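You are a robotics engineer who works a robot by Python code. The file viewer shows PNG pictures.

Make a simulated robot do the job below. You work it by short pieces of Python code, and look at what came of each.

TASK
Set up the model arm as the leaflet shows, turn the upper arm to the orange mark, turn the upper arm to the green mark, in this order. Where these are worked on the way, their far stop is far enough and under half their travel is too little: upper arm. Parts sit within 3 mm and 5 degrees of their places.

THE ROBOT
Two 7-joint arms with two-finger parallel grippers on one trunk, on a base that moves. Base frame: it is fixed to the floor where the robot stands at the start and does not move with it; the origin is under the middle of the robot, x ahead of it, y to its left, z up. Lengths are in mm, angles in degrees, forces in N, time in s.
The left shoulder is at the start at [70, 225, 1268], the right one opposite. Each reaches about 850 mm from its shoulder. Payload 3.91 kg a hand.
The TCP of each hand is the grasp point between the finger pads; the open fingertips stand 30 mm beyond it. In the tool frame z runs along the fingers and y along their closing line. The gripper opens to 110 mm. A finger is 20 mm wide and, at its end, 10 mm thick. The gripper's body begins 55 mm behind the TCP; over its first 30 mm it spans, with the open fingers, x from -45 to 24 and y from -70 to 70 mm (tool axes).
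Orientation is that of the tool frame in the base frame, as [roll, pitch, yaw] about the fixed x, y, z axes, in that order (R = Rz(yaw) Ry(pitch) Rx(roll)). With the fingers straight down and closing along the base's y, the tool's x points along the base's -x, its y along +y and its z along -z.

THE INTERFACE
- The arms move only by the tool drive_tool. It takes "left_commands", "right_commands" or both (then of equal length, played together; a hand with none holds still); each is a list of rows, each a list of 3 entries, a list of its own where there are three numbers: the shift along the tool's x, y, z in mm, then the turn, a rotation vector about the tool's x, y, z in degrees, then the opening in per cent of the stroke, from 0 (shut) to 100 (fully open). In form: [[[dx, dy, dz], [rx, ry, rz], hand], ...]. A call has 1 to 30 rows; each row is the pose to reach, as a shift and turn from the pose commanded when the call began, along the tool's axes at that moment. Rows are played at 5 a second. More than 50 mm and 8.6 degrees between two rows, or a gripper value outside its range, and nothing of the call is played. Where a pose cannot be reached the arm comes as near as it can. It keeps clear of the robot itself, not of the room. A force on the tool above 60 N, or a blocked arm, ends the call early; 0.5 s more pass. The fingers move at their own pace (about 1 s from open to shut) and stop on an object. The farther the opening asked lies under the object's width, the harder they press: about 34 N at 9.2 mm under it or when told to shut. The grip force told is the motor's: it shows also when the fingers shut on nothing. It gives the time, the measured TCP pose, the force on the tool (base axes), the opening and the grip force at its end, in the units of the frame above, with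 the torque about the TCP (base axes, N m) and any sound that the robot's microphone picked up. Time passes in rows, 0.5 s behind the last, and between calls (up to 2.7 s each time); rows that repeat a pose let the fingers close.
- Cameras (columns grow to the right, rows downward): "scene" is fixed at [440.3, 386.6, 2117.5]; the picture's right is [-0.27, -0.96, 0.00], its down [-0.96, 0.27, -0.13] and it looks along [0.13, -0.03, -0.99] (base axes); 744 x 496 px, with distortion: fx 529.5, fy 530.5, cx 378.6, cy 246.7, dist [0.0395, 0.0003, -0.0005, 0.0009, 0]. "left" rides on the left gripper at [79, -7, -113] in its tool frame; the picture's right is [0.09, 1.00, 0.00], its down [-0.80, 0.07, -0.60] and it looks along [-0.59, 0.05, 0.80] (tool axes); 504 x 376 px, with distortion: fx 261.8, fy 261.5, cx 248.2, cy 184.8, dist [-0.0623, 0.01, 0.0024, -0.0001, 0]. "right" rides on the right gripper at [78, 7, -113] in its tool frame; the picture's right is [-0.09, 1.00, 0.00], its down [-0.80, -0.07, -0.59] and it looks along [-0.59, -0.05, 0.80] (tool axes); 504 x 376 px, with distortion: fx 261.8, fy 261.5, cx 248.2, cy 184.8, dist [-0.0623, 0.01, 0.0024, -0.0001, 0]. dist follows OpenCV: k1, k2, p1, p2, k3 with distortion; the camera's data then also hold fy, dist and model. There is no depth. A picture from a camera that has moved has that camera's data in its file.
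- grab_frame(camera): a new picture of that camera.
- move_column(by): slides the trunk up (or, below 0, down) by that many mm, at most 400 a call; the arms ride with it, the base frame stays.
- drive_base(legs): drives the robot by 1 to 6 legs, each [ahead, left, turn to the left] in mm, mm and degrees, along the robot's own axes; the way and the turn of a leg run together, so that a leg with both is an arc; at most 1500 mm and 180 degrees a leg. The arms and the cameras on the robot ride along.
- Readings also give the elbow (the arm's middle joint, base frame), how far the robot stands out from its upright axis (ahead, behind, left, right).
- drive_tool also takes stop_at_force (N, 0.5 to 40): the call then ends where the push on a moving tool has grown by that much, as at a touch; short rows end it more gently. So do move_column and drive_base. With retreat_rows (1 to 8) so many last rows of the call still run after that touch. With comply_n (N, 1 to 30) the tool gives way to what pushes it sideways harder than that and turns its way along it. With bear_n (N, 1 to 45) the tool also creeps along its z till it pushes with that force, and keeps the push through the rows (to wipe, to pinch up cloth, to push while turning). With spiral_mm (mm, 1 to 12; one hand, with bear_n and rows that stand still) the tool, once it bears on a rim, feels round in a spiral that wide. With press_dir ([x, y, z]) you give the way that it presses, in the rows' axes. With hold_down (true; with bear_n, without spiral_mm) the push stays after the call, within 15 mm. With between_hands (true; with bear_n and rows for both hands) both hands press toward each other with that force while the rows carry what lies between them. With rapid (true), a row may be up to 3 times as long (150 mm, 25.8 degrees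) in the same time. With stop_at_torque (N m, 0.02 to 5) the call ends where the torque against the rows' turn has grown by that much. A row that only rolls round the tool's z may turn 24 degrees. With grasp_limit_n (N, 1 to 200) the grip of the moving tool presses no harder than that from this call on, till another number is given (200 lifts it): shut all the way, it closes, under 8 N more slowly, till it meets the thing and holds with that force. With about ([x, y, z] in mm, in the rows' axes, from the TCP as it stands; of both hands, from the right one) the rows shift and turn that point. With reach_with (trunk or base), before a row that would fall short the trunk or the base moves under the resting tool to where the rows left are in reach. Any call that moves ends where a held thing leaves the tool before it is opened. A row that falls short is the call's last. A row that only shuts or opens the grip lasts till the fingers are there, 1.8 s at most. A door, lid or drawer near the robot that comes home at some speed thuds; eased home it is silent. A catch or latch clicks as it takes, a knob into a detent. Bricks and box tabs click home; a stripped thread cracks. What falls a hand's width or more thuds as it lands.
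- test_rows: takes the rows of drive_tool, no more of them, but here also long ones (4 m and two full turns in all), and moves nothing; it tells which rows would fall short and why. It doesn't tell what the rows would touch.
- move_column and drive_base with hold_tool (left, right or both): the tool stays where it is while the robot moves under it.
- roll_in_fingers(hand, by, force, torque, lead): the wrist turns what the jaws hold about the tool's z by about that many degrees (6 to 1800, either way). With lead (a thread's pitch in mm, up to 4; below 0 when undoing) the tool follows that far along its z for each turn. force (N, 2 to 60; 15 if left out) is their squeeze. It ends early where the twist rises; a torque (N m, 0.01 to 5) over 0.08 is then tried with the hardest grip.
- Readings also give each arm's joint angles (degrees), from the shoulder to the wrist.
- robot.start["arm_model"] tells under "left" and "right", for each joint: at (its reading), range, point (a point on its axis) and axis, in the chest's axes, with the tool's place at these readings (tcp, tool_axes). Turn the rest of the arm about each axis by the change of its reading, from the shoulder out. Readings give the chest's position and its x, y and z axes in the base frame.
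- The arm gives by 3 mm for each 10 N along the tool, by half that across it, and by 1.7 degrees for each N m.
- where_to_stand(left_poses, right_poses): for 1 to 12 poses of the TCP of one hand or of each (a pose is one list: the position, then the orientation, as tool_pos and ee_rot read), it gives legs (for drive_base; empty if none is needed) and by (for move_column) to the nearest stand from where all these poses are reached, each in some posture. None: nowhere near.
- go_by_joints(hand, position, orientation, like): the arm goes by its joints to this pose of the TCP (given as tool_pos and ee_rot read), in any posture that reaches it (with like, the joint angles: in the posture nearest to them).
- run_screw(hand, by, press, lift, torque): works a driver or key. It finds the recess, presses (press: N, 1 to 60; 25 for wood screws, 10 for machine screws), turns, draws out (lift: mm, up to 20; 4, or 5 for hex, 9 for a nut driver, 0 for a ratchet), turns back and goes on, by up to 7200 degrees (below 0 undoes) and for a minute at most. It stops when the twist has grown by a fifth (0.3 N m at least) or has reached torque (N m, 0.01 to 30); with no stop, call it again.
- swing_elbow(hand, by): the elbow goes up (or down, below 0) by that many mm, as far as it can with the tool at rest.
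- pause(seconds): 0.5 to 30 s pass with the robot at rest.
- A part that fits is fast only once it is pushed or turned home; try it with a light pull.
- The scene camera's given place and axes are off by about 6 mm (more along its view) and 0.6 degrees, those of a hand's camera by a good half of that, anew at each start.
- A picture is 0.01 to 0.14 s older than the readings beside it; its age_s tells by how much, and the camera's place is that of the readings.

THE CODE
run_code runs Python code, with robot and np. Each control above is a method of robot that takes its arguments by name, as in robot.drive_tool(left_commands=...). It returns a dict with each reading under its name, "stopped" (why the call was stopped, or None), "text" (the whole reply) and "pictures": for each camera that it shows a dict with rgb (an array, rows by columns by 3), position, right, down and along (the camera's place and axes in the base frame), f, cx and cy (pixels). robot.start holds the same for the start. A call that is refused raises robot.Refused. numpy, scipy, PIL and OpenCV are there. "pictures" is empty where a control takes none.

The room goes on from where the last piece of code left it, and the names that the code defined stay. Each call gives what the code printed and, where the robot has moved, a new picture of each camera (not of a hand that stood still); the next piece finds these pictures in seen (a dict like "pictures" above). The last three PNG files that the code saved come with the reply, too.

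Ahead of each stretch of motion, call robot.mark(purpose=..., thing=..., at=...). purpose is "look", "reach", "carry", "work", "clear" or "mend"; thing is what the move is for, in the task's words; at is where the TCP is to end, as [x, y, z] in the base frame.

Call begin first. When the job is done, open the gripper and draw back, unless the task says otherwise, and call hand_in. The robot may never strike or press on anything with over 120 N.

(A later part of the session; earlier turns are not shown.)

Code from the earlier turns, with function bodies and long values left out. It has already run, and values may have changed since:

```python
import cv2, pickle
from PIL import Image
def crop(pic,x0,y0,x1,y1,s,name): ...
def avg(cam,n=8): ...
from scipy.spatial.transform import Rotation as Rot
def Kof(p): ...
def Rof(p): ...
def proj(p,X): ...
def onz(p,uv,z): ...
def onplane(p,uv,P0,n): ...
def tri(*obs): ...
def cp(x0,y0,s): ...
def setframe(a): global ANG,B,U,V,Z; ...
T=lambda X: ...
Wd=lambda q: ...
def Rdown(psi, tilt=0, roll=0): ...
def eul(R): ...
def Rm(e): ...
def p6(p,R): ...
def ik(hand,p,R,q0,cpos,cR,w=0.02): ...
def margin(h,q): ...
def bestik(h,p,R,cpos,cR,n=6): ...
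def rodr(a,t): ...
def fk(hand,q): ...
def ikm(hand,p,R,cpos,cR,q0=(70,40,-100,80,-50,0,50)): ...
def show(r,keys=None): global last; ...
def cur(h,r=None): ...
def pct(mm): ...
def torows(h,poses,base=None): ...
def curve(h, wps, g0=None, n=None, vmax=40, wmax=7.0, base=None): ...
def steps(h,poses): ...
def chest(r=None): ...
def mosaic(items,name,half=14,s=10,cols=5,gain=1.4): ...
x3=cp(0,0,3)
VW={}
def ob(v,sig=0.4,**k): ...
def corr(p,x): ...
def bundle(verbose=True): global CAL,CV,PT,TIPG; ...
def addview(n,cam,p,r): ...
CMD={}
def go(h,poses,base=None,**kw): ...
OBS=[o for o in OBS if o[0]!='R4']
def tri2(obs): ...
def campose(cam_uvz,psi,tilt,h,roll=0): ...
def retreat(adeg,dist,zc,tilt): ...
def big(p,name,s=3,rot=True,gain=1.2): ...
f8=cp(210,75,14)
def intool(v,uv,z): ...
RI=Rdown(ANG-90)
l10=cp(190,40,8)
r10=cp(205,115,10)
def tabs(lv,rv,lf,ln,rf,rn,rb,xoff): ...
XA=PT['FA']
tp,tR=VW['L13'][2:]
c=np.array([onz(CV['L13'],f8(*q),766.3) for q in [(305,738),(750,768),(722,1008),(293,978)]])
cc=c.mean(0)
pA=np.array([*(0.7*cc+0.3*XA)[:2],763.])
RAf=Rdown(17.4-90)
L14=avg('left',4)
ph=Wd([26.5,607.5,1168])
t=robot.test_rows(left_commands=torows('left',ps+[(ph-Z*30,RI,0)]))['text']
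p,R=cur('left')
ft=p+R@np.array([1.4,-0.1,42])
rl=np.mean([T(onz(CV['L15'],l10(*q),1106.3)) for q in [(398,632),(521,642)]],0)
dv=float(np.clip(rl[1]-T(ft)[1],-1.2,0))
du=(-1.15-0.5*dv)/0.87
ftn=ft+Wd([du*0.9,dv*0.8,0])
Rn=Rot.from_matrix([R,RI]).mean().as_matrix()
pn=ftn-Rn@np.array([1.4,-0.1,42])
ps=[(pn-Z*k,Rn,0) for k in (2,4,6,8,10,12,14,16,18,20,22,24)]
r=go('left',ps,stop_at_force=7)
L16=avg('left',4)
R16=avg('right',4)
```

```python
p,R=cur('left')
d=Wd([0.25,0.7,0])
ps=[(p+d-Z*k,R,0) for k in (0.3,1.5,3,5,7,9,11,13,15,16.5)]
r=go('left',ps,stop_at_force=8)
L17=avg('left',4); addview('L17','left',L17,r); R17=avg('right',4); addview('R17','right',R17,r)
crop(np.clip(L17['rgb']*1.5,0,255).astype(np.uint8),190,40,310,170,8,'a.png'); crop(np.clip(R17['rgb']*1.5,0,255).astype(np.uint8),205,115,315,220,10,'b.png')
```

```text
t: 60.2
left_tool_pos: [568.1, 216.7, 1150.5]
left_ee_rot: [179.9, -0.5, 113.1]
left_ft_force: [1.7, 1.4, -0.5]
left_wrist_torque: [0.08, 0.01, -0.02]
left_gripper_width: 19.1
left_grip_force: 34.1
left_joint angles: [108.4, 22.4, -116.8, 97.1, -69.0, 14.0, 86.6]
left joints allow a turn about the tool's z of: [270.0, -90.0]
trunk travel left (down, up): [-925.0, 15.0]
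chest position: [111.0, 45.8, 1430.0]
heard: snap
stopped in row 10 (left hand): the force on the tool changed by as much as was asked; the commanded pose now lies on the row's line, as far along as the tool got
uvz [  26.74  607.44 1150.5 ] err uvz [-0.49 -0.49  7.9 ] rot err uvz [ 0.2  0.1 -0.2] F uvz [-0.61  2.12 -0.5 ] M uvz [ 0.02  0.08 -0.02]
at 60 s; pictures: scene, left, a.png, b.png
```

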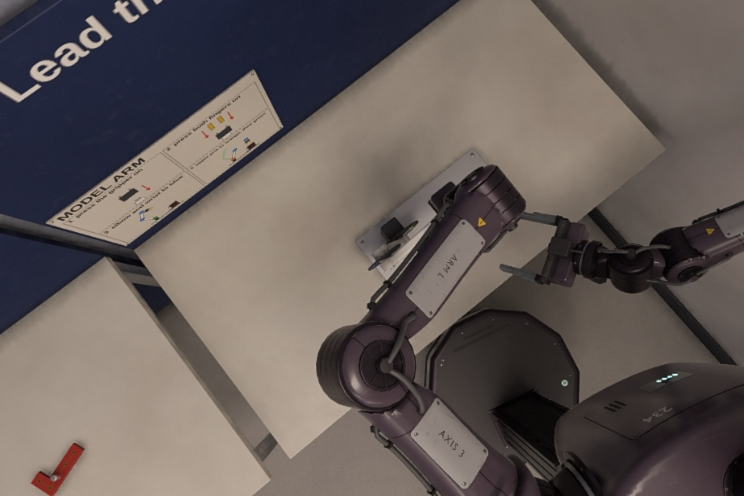

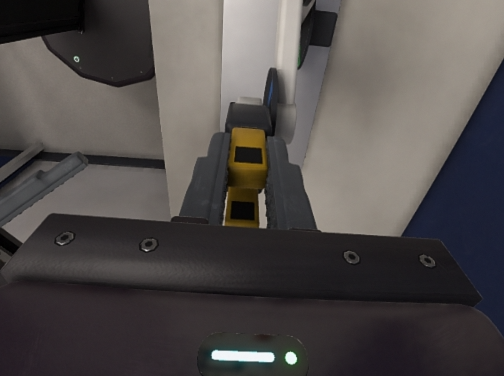

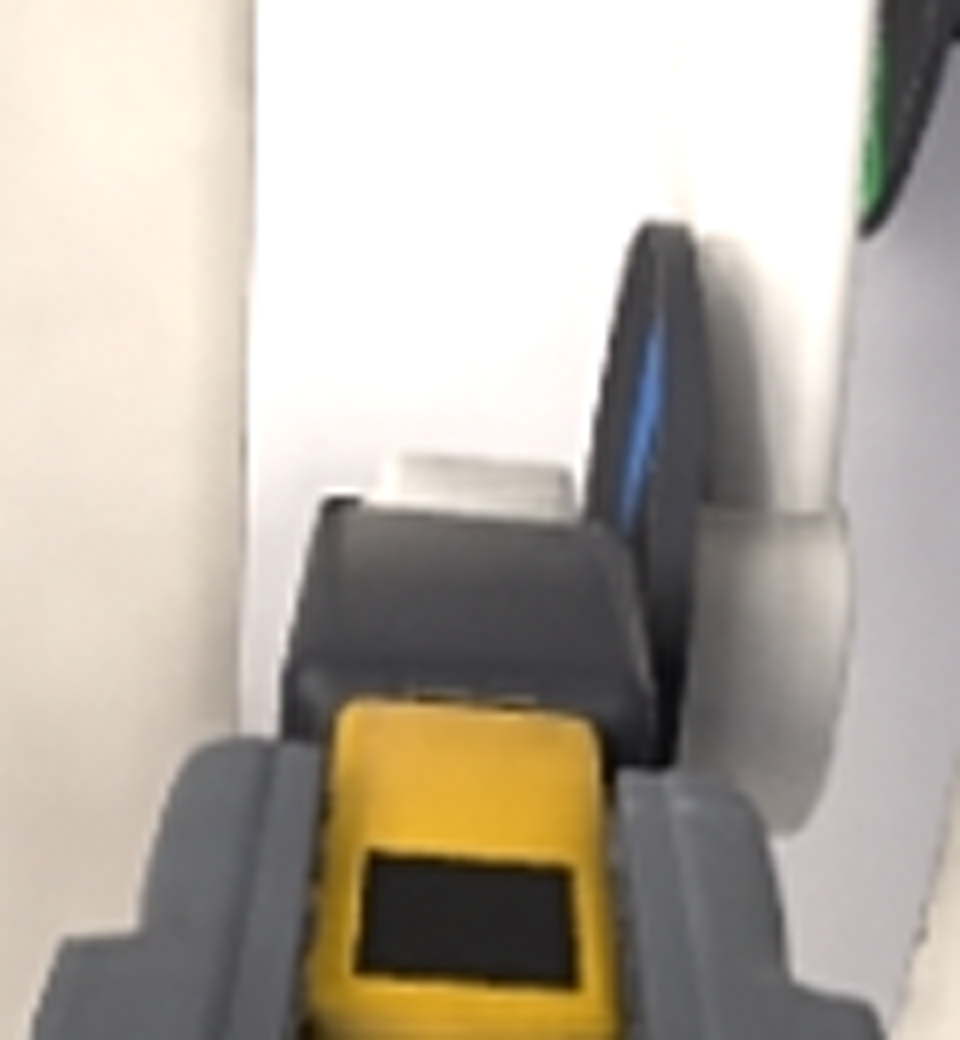

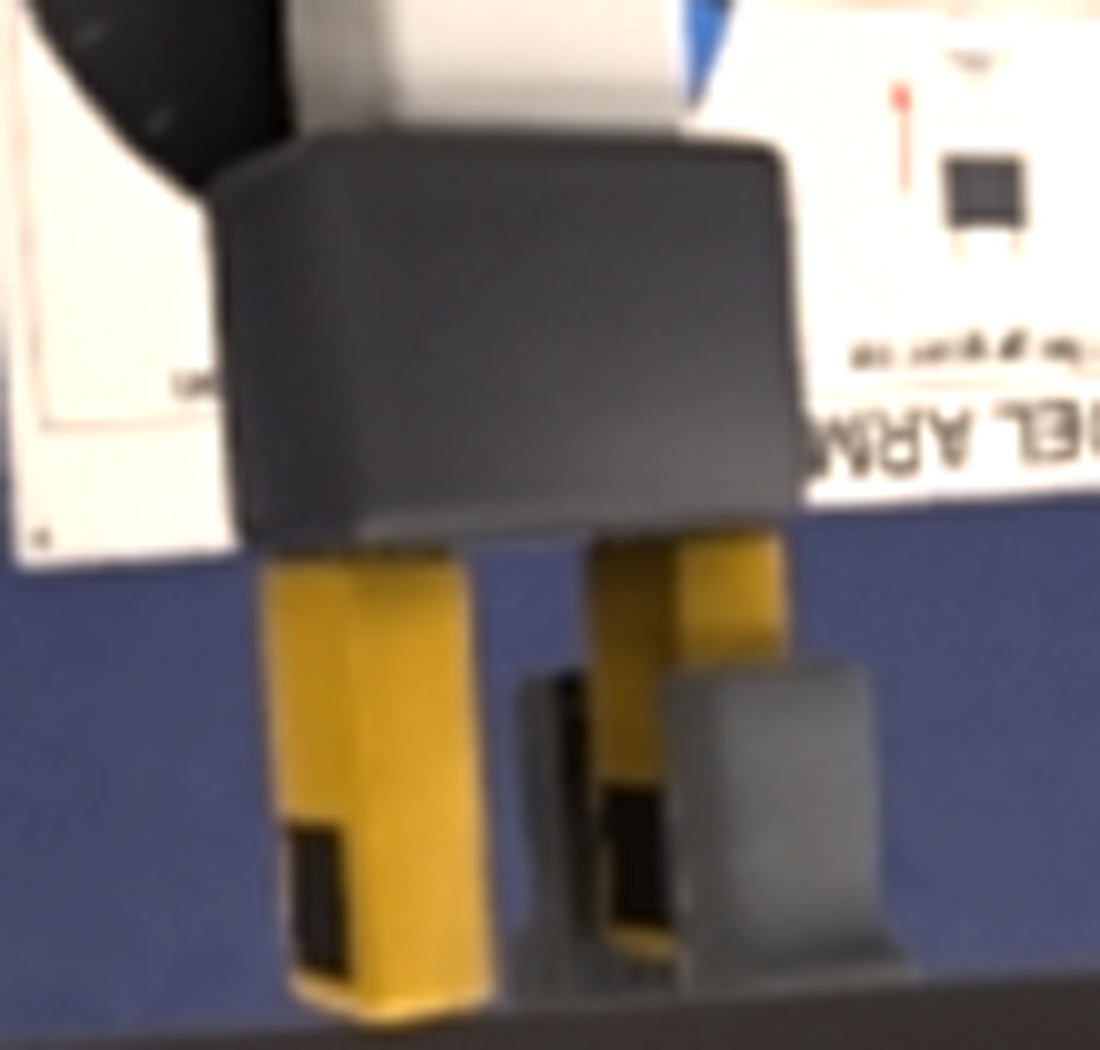

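```python
p,R=cur('left'); pseat=p.copy(); Rseat=R.copy()
r=go('left',[(p+Z*d,R,0) for d in (0.6,1.2,1.7,1.7,1.7)],stop_at_force=6)
print('pads',T(onplane(CV['R17'],r10(317,823),V*607.3,V)),T(onplane(CV['R17'],r10(630,786),V*607.3,V)))
def ortho(v,vplane,c,half=60,s=8,gain=1.3):
    cam=CV[v]; n=int(2*half*s); uu,zz=np.meshgrid(c[0]+(np.arange(n)-n/2)/s,c[1]-(np.arange(n)-n/2)/s)
    X=np.stack([uu.ravel(),np.full(n*n,vplane),zz.ravel()],1)@B.T
    q=(X-cam['position'])@Rof(cam); x=q[:,0]/q[:,2]; y=q[:,1]/q[:,2]; k1,k2,p1,p2,k3=cam['dist']; r2=x*x+y*y; k=1+k1*r2+k2*r2*r2
    px=cam['f']*(x*k+2*p1*x*y+p2*(r2+2*x*x))+cam['cx']; py=cam['fy']*(y*k+p1*(r2+2*y*y)+2*p2*x*y)+cam['cy']
    return cv2.remap(np.clip(cam['rgb']*gain,0,255).astype(np.uint8),px.reshape(n,n).astype(np.float32),py.reshape(n,n).astype(np.float32),cv2.INTER_CUBIC)
def polar(im,s=8,rs=(47,)):
    im=im.copy(); c=im.shape[0]//2
    for r_ in rs: cv2.circle(im,(c,c),int(r_*s),(255,0,0),1)
    cv2.drawMarker(im,(c,c),(255,0,0),cv2.MARKER_CROSS,20,1); return im
SPt,EPt,WPt=T(PT['SP']),T(PT['EP']),T(PT['WP']); print(SPt,EPt,WPt)
Image.fromarray(np.vstack([np.hstack([polar(ortho(v,624,WPt[[0,2]],s=4),4) for v in ('R9','L3','R6')]),np.hstack([polar(ortho(v,653,EPt[[0,2]],s=4),4) for v in ('R9','R7','L1')]),np.hstack([polar(ortho(v,683,SPt[[0,2]],s=4),4) for v in ('L0','R1','L13')])])).save('a.png')
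```

```text
t: 61.3
left_tool_pos: [568.3, 216.8, 1150.5]
left_ee_rot: [-180.0, -0.5, 113.2]
left_ft_force: [-0.4, 1.2, -3.9]
left_mean force: [0.17, 1.93, -3.65]
left_wrist_torque: [0.19, -0.03, 0.02]
left_gripper_width: 19.1
left_grip_force: 34.0
left_joint angles: [108.3, 22.4, -116.7, 96.9, -69.0, 14.2, 86.4]
left joints allow a turn about the tool's z of: [270.0, -90.0]
trunk travel left (down, up): [-925.0, 15.0]
chest position: [110.8, 45.7, 1430.1]
uvz [  26.73  607.66 1150.5 ] err uvz [-0.01  0.22 -1.7 ] rot err uvz [-0.1  0.   0.1] F uvz [-1.26  0.11 -3.9 ] M uvz [0.1  0.16 0.02]
pads [  70.65  607.3  1131.19] [  34.05  607.3  1131.55]
[-22.08 658.57 796.4 ] [-93.65 628.35 950.82] [  44.09  596.84 1028.65]
at 61 s; pictures: scene, a.png
```

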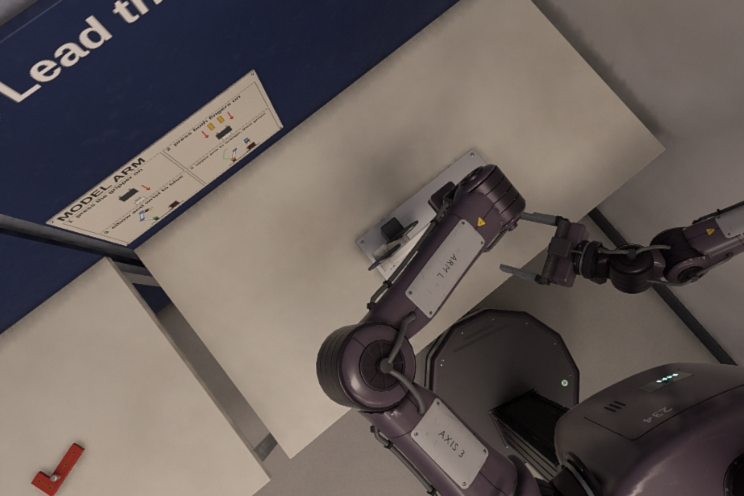

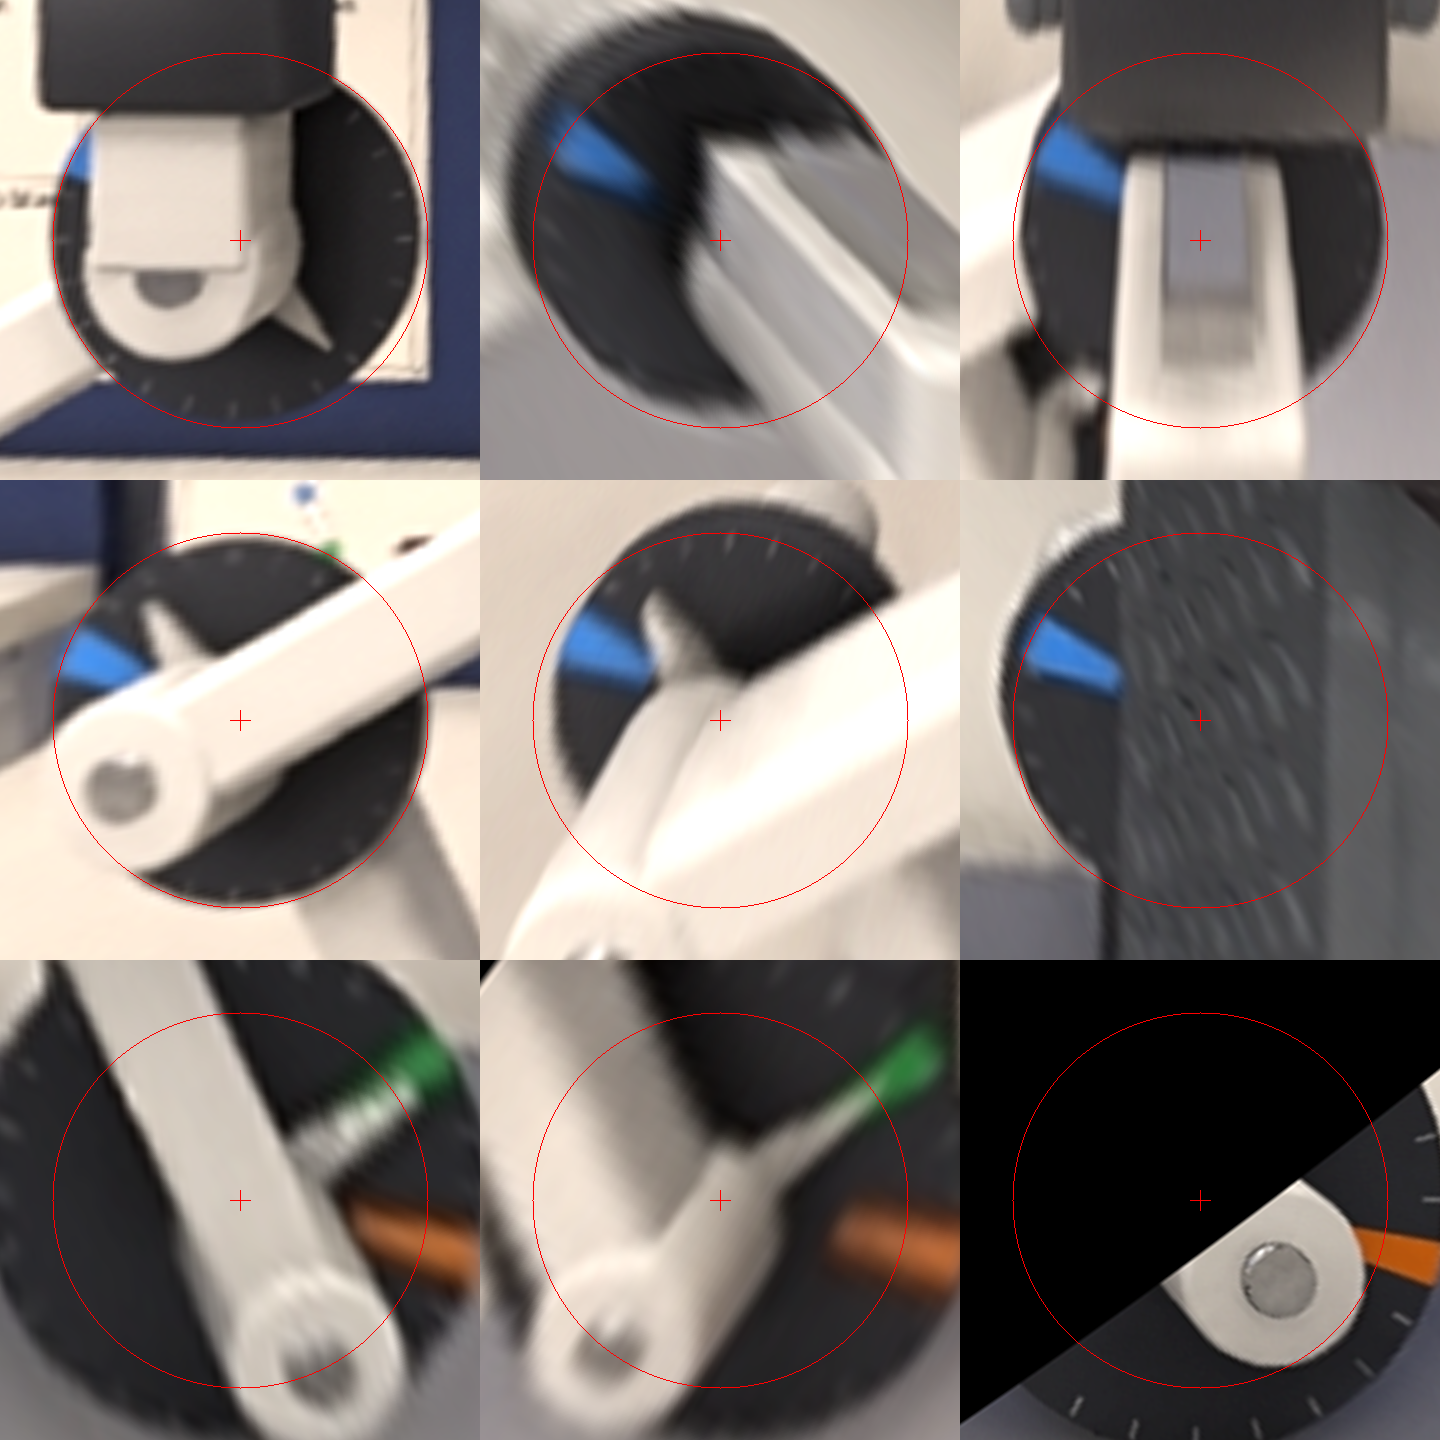

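```python
def dirv(a): return U*np.cos(np.radians(a))+Z*np.sin(np.radians(a))
def Rlink(a): return Rdown(ANG,90,90-a)   # fingers along v, tool -x along the link at angle a
print(T(-Rlink(115)[:,0]),T(Rlink(115)[:,2]))
def uap(a,rr=100,v=650): return Wd([SPt[0],v,SPt[2]])+rr*dirv(a)
pl=Wd([-215,485,1015]); Rl=Rdown(ANG-30,53)
ps=[(pseat,Rseat,0),(pseat,Rseat,40)]+curve('left',[(Wd([10,607,1180]),Rseat,44),(Wd([-90,560,1150]),Rdown(ANG-68,16),50),(pl,Rl,56)],g0=40,base=(pseat,Rseat)); print(steps('left',ps)); print(np.array([T(x[0]) for x in ps]))
ext=[(uap(115,v=590)+Z*140,Rlink(115),56),(uap(115)+Z*140,Rlink(115),56),(uap(90)+Z*140,Rlink(90),56),(uap(60)+Z*140,Rlink(60),56)]
t=robot.test_rows(left_commands=torows('left',ps+ext))['text']; print(t)
if t.startswith('every'):
    robot.mark(purpose='clear',thing='second finger',at=[float(x) for x in pl])
    r=go('left',ps,base=CMD['left'][:2])
    L18=avg('left',4); addview('L18','left',L18,r); R18=avg('right',4); addview('R18','right',R18,r)
    big(L18,'a.png',rot=False); crop(np.clip(R18['rgb']*1.2,0,255).astype(np.uint8),190,10,350,225,6,'b.png')
```

```text
[-0.42  0.    0.91] [-0.  1. -0.]
(18, np.float64(27.72809393634398), np.float64(7.840438028686665))
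[[  26.74  607.44 1150.5 ]
 [  26.74  607.44 1150.5 ]
 [  20.21  607.69 1166.18]
 [   6.15  606.35 1179.9 ]
 [ -14.69  599.66 1176.96]
 [ -37.86  588.81 1170.81]
 [ -61.17  576.19 1162.65]
 [ -82.39  564.2  1153.66]
 [-100.23  554.47 1144.55]
 [-117.23  545.22 1134.  ]
 [-133.66  536.15 1121.87]
 [-149.38  527.3  1108.21]
 [-164.27  518.65 1093.09]
 [-178.21  510.24 1076.57]
 [-191.08  502.07 1058.7 ]
 [-202.75  494.15 1039.57]
 [-211.14  488.01 1023.38]
 [-215.    485.   1015.  ]]
every row is in reach
t: 66.3
left_tool_pos: [359.2, 385.2, 1013.5]
left_ee_rot: [-179.1, 52.9, 174.3]
left_ft_force: [0.0, 0.2, -0.4]
left_wrist_torque: [0.01, 0.0, -0.03]
left_gripper_width: 56.1
left_grip_force: 0.1
left_joint angles: [60.2, 86.9, -144.2, 125.3, 47.0, -14.6, 55.4]
left joints allow a turn about the tool's z of: [220.0, -110.0]
trunk travel left (down, up): [-925.0, 15.0]
chest position: [107.3, 46.4, 1429.2]
uvz [-210.86  482.64 1013.5 ] err uvz [ 4.14 -2.36 -1.5 ] rot err uvz [-0.35 -0.42  0.18] F uvz [-0.18  0.08 -0.4 ] M uvz [ 0.    0.01 -0.03]
at 66 s; pictures: scene, left, a.png, b.png
```

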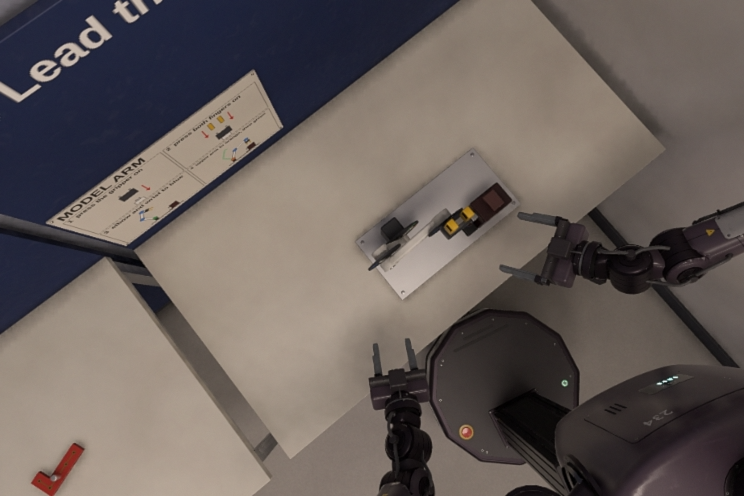

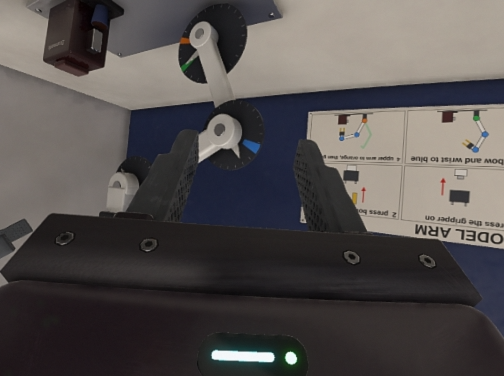

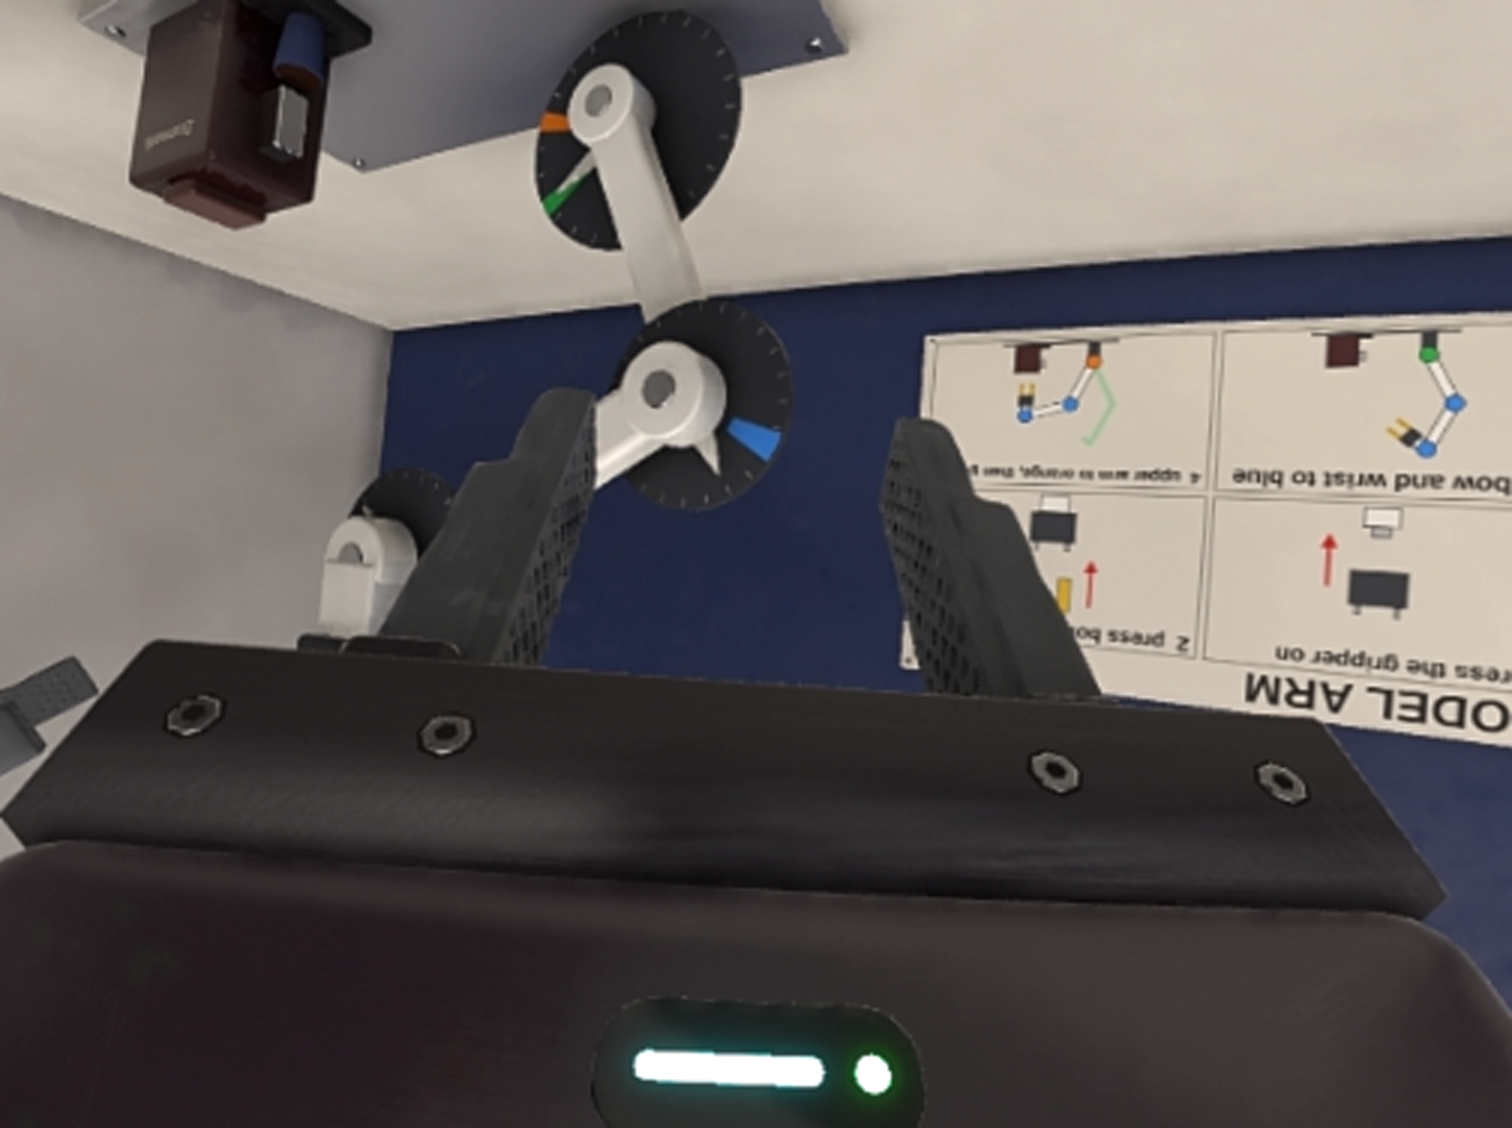

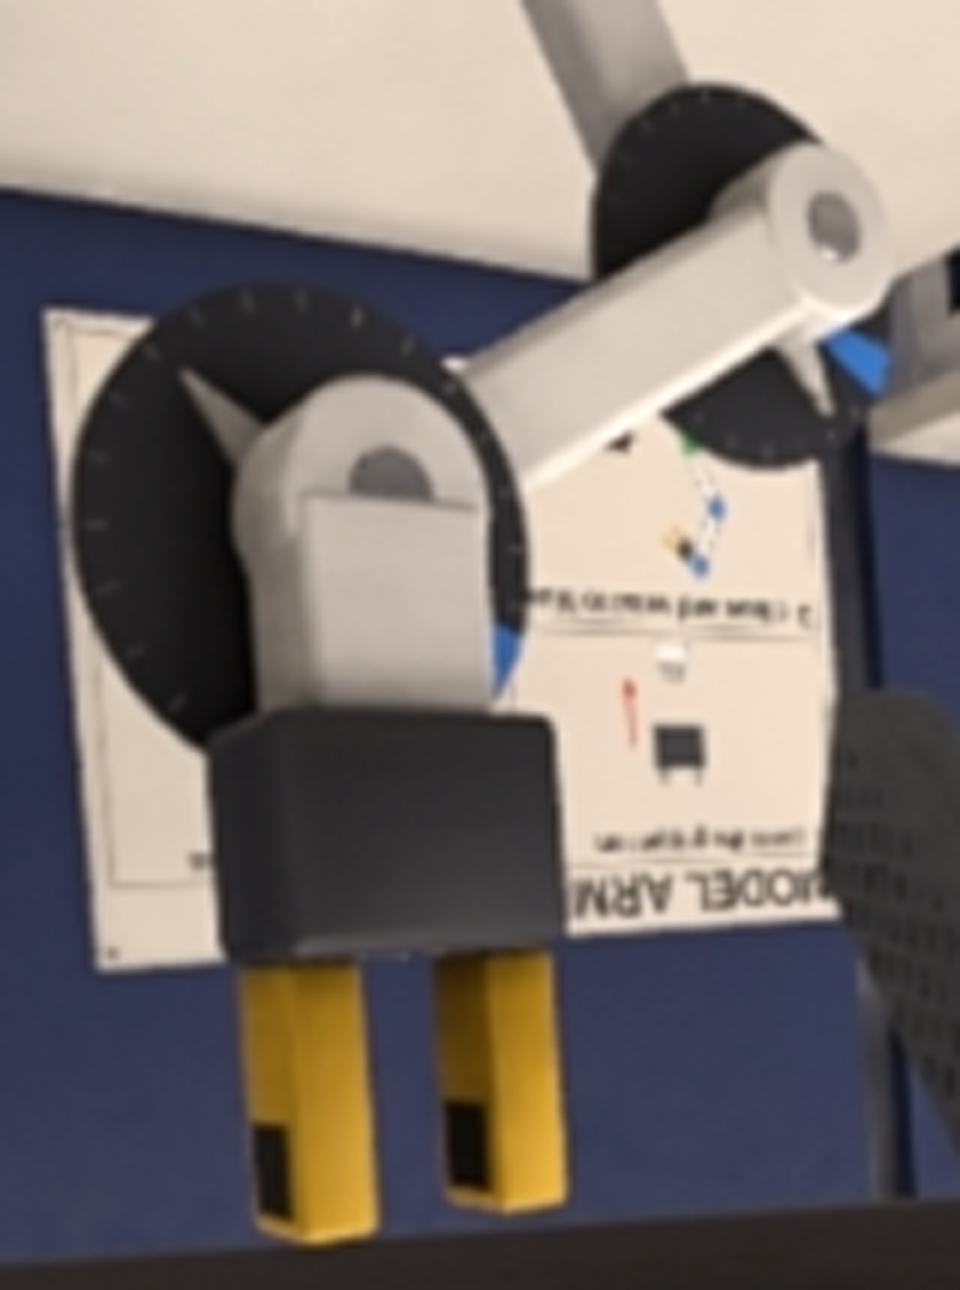

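```python
r18=cp(190,10,6)
ob('L18',SP=x3(598,101),EP=x3(658,388),WP=x3(351,559),S2=x3(814,45),S3=x3(115,31),S4=x3(359,162),C2=x3(848,51),Ept=x3(720,477),Eb1=x3(781,436),Eb2=x3(768,461))
ob('R18',EP=r18(832,225),WP=r18(391,496),Ept=r18(833,422),Eb2=r18(880,397))
bundle(False)
for n in ('SP','EP','WP','Ept','Eb2'): print(n,T(PT[n]),[ (o[0],round(float(np.linalg.norm(proj(CV[o[0]],PT[n])[0]-o[2])),1)) for o in OBS if o[1]==n])
SPt,EPt,WPt=T(PT['SP']),T(PT['EP']),T(PT['WP'])
def dial(v,vp,c,rd,s=5,half=72):
    im=ortho(v,vp,c,half=half,s=s); n=im.shape[0]//2; cv2.circle(im,(n,n),int(rd*s),(255,0,0),1); cv2.drawMarker(im,(n,n),(255,0,0),cv2.MARKER_CROSS,20,1); return im
Image.fromarray(np.vstack([np.hstack([dial('R18',623,WPt[[0,2]],46),dial('R18',654,EPt[[0,2]],46)]),np.hstack([dial('L18',685,SPt[[0,2]],66),dial('L18',654,EPt[[0,2]],46)])])).save('a.png')
Image.fromarray(np.hstack([ortho('L18',661,[-58,873],half=100,s=4),ortho('R18',596.5,[44,1050],half=100,s=4)])).save('b.png')
```

```text
cost 54.78147221094078 180 {'scene': array([-4.22,  0.6 , -2.17,  0.06, -0.14,  0.  ]), 'left': array([ 1.26,  0.28,  6.97,  0.11, -0.28, -0.22]), 'right': array([1.68, 1.85, 3.17, 0.01, 0.23, 0.22])} [-0.47  0.76 -1.48]
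sd [0.22 0.66 0.63 0.08 0.06 0.06 0.25 0.63 0.66 0.07 0.06 0.06 0.12 0.36 1.1 ]
SP [-21.65 658.2  796.37] [('L3', 0.6), ('L0', 0.2), ('R1', 0.4), ('R6', 0.1), ('L4', 0.1), ('L18', 0.2)]
EP [-93.35 627.92 950.17] [('L3', 0.5), ('L0', 0.2), ('sc0', 0.3), ('R6', 0.3), ('L4', 0.3), ('L18', 0.3), ('R18', 0.9)]
WP [  44.12  596.52 1029.69] [('R6', 0.3), ('L4', 0.4), ('L3', 0.5), ('L18', 0.5), ('R18', 0.6)]
Ept [-112.72  649.9   983.6 ] [('L18', 0.5), ('R18', 0.6)]
Eb2 [-132.6   652.63  975.46] [('L18', 0.1), ('R18', 0.1)]
at 66 s; pictures: a.png, b.png
```

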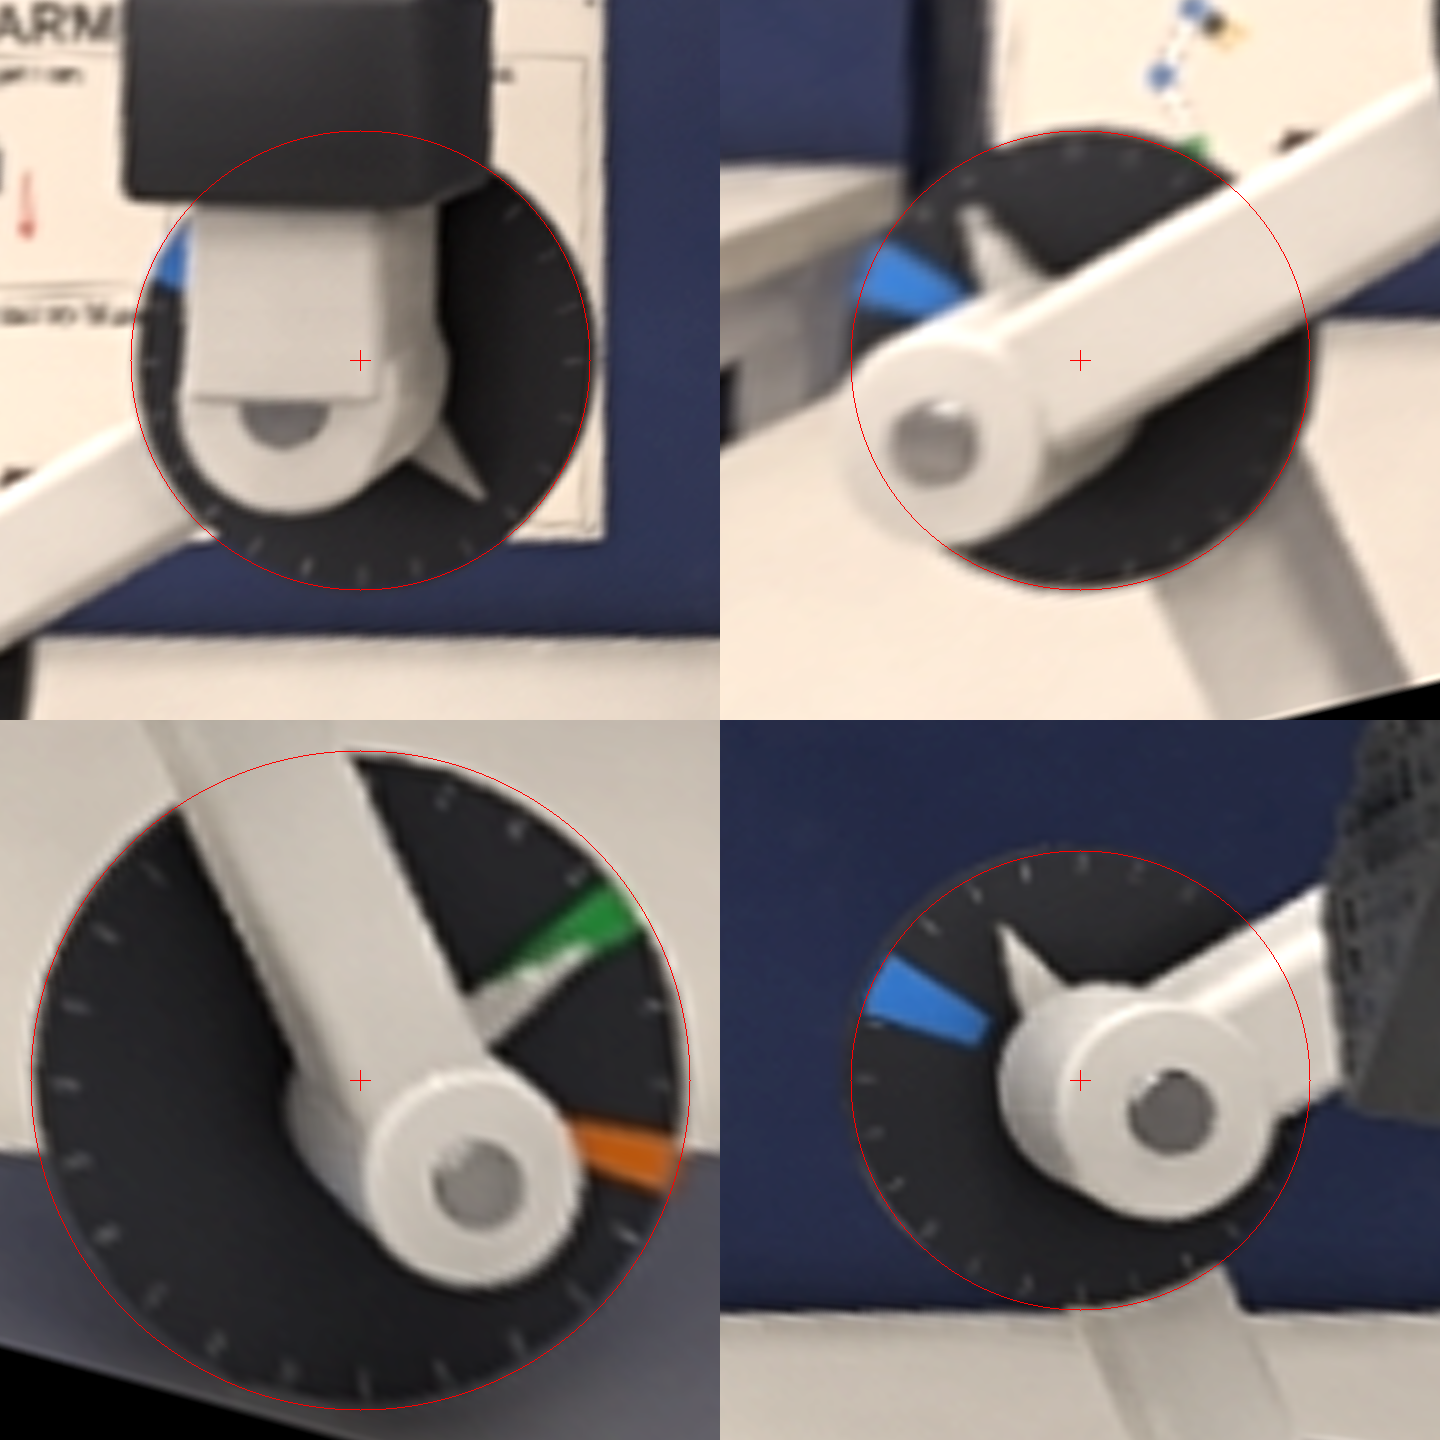

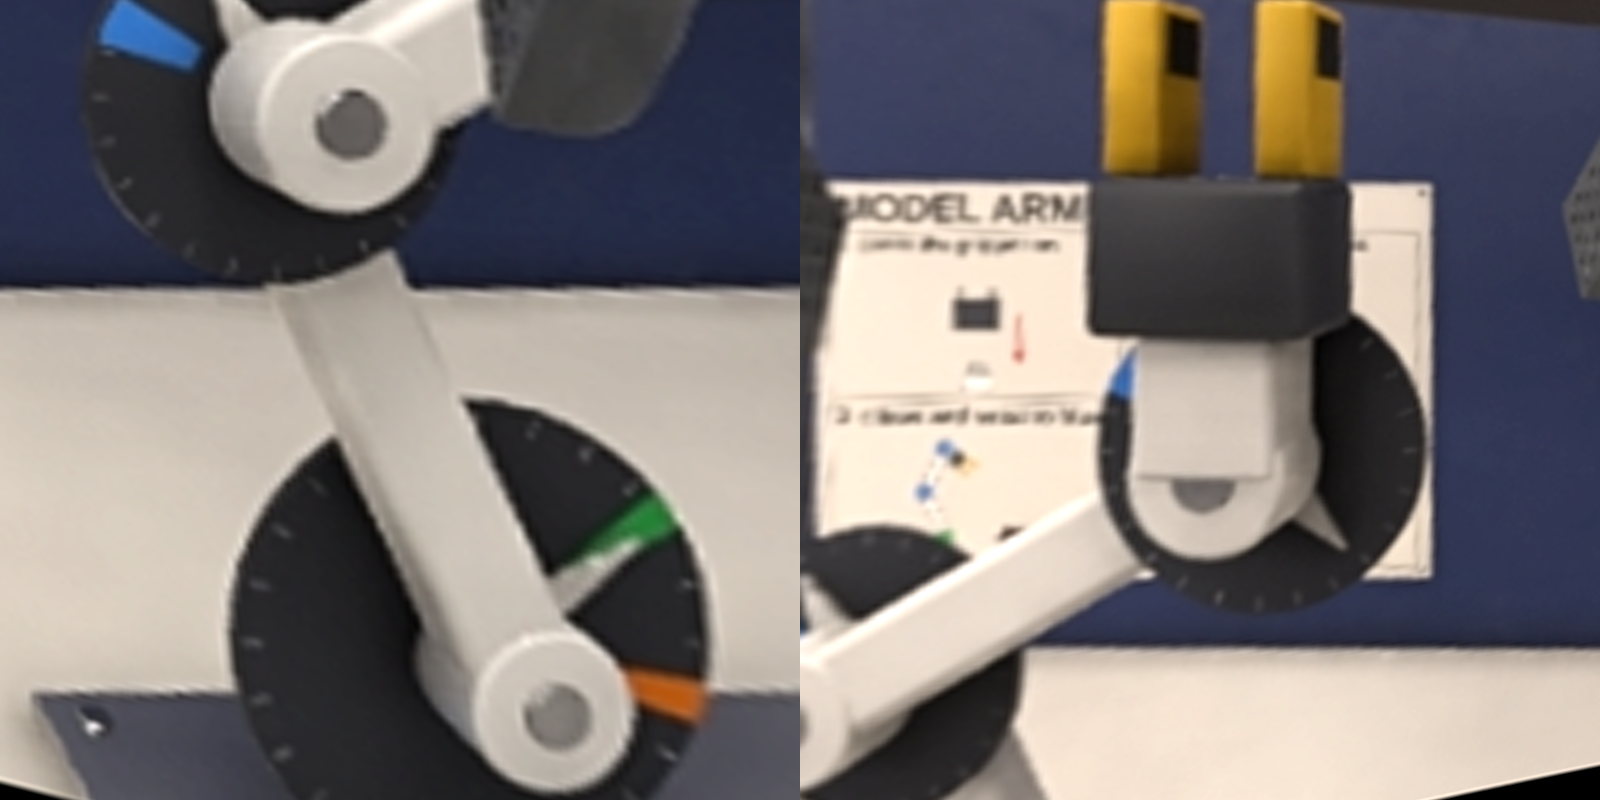

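```python
L2_=np.hypot(*(WPt-EPt)[[0,2]]); th0=np.degrees(np.arctan2(*(WPt-EPt)[[2,0]])); print(L2_,th0,np.hypot(*(SPt-EPt)[[0,2]]),np.degrees(np.arctan2(*(EPt-SPt)[[2,0]])))
def wpose(th,la,v=585,rr=21): return Wd([EPt[0],v,EPt[2]])+L2_*dirv(th)+rr*dirv(la),Rlink(la)
ppre,Rw=wpose(th0,90,545)
ps=curve('right',[(Wd([55,515,1056]),Rdown(ANG+4,85),66),(ppre,Rw,60)]); print(steps('right',ps))
ext=[wpose(th0+35*t,90-130*t)+(50,) for t in (0,.25,.5,.75,1,1.08)]
t=robot.test_rows(right_commands=torows('right',ps+ext))['text']; print(t)
if t.startswith('every'):
    robot.mark(purpose='reach',thing='wrist of the model arm',at=[float(x) for x in ext[0][0]])
    r=go('right',ps)
    L19=avg('left',4); addview('L19','left',L19,r); R19=avg('right',4); addview('R19','right',R19,r)
    big(R19,'a.png',rot=False)
```

```text
158.8093913681154 30.047504547464506 169.6949119518892 114.99441846143158
(9, np.float64(19.608233016223483), np.float64(6.167050025071437))
every row is in reach
t: 68.6
right_tool_pos: [519.1, 177.2, 1050.6]
right_ee_rot: [-14.3, 89.7, 8.7]
right_ft_force: [-1.0, 0.3, -0.6]
right_wrist_torque: [0.0, 0.02, -0.03]
right_gripper_width: 59.6
right_grip_force: 0.0
right_joint angles: [20.4, 12.6, -97.7, 83.5, 78.1, -14.7, 24.1]
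right joints allow a turn about the tool's z of: [180.0, -200.0]
trunk travel left (down, up): [-925.0, 15.0]
chest position: [107.1, 47.7, 1430.1]
uvz [  43.53  546.78 1050.6 ] err uvz [-0.58  1.78 -0.09] rot err uvz [ 0.29 -0.08 -0.4 ] F uvz [-0.67 -0.8  -0.6 ] M uvz [-0.02  0.01 -0.03]
at 69 s; pictures: scene, right, a.png
```

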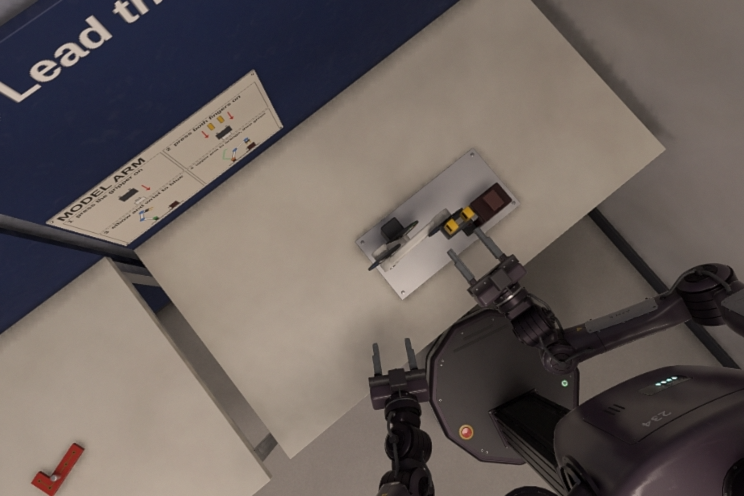

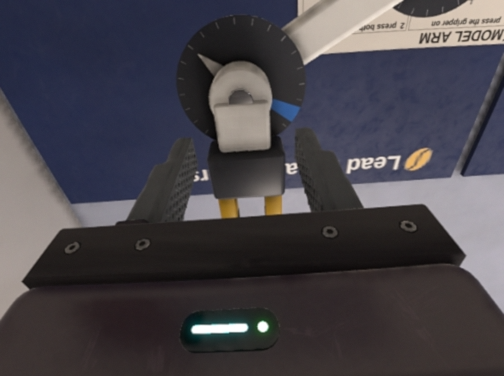

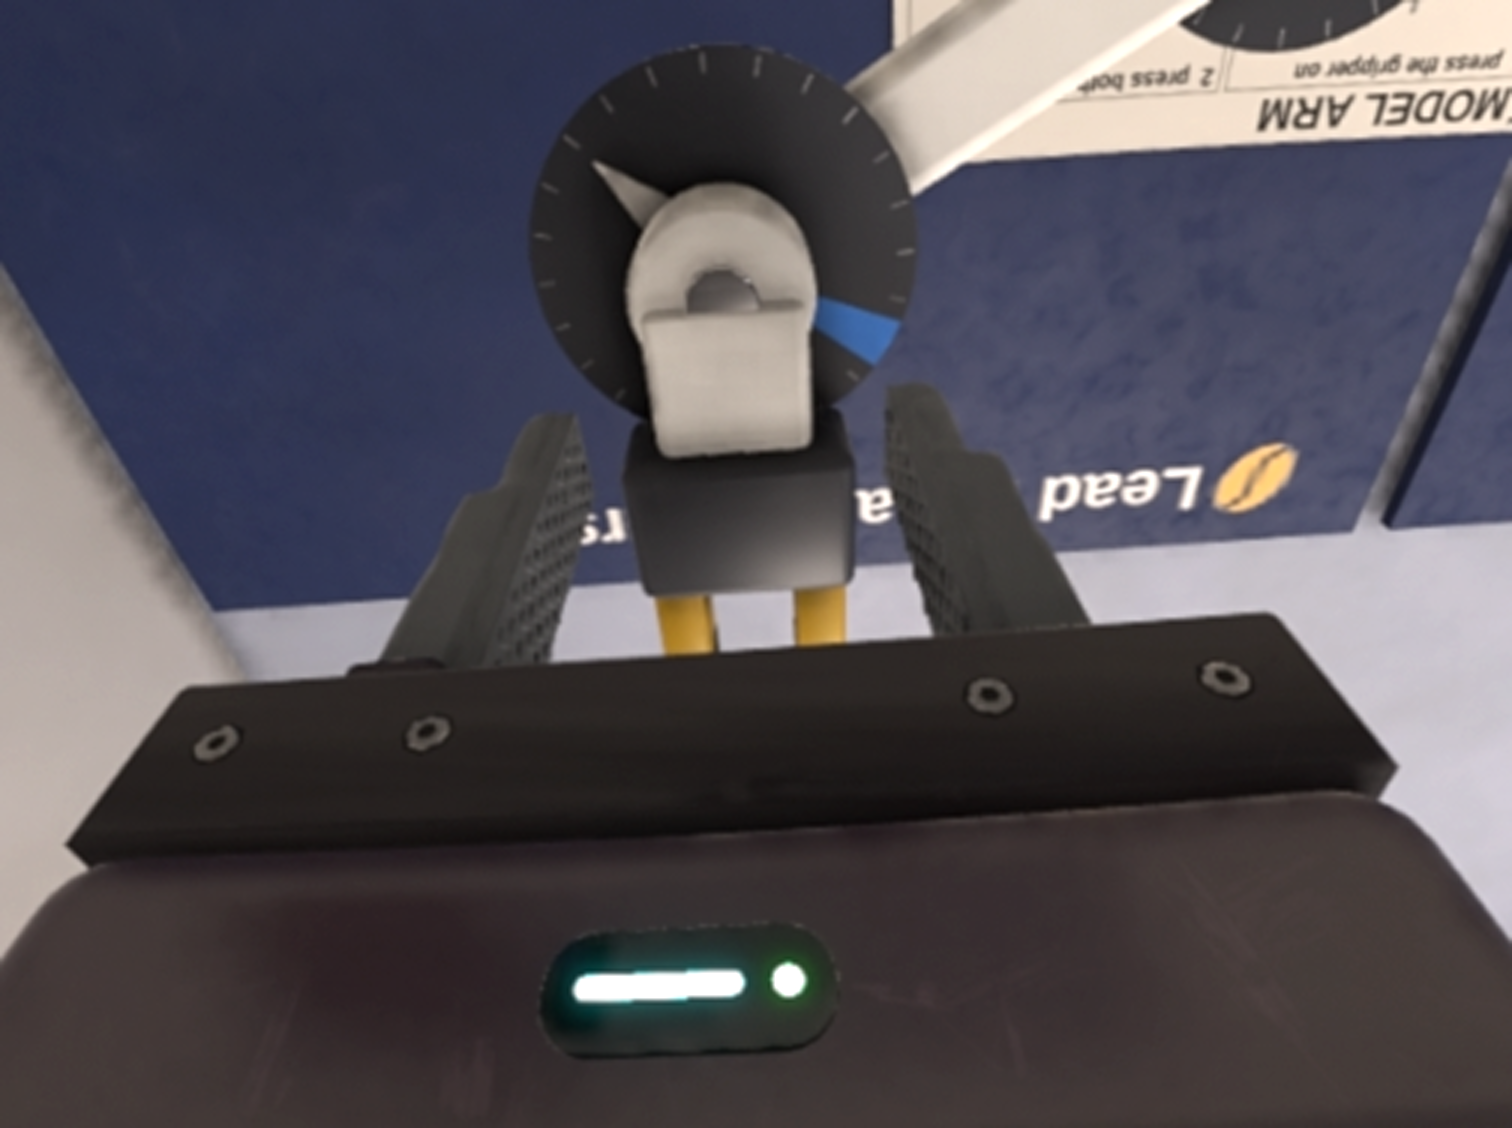

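```python
c=CV['R19']
print([T(onplane(c,x3(*q),V*596.5,V)) for q in [(643,325),(805,310),(812,445),(660,458),(724,302)]])
print([T(onplane(c,x3(*q),V*623,V))-WPt for q in [(900,323),(875,367)]],T(onplane(c,x3(594,161),V*620,V))-WPt)
pw,Rw=wpose(th0,90,584.5,20.5)
r=go('right',curve('right',[(pw,Rw,48)],n=5)+[(pw,Rw,0)])
R20=avg('right',4); addview('R20','right',R20,r); L20=avg('left',4); addview('L20','left',L20,r)
big(R20,'a.png',rot=False)
```

```text
[array([  61.46,  596.5 , 1032.36]), array([  27.24,  596.5 , 1032.14]), array([  27.04,  596.5 , 1064.33]), array([  62.7 ,  596.5 , 1064.66]), array([  43.91,  596.5 , 1028.99])]
[array([-41.27,  26.48,  17.03]), array([-35.19,  26.48,  28.16])] [ 25.94  23.48 -26.55]
t: 70.9
right_tool_pos: [554.3, 191.4, 1050.0]
right_ee_rot: [155.8, 89.5, 179.3]
right_ft_force: [1.6, 0.6, 3.3]
right_wrist_torque: [0.03, 0.01, -0.06]
right_gripper_width: 35.1
right_grip_force: 34.2
right_joint angles: [19.5, 11.3, -89.7, 80.8, 69.6, -13.0, 25.3]
right joints allow a turn about the tool's z of: [180.0, -200.0]
trunk travel left (down, up): [-925.0, 15.0]
chest position: [107.4, 47.3, 1430.2]
uvz [  44.48  584.73 1050.  ] err uvz [ 0.36  0.23 -0.19] rot err uvz [-0.46  0.2   0.1 ] F uvz [0.08 1.71 3.3 ] M uvz [ 0.    0.03 -0.06]
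at 71 s; pictures: scene, right, a.png
```

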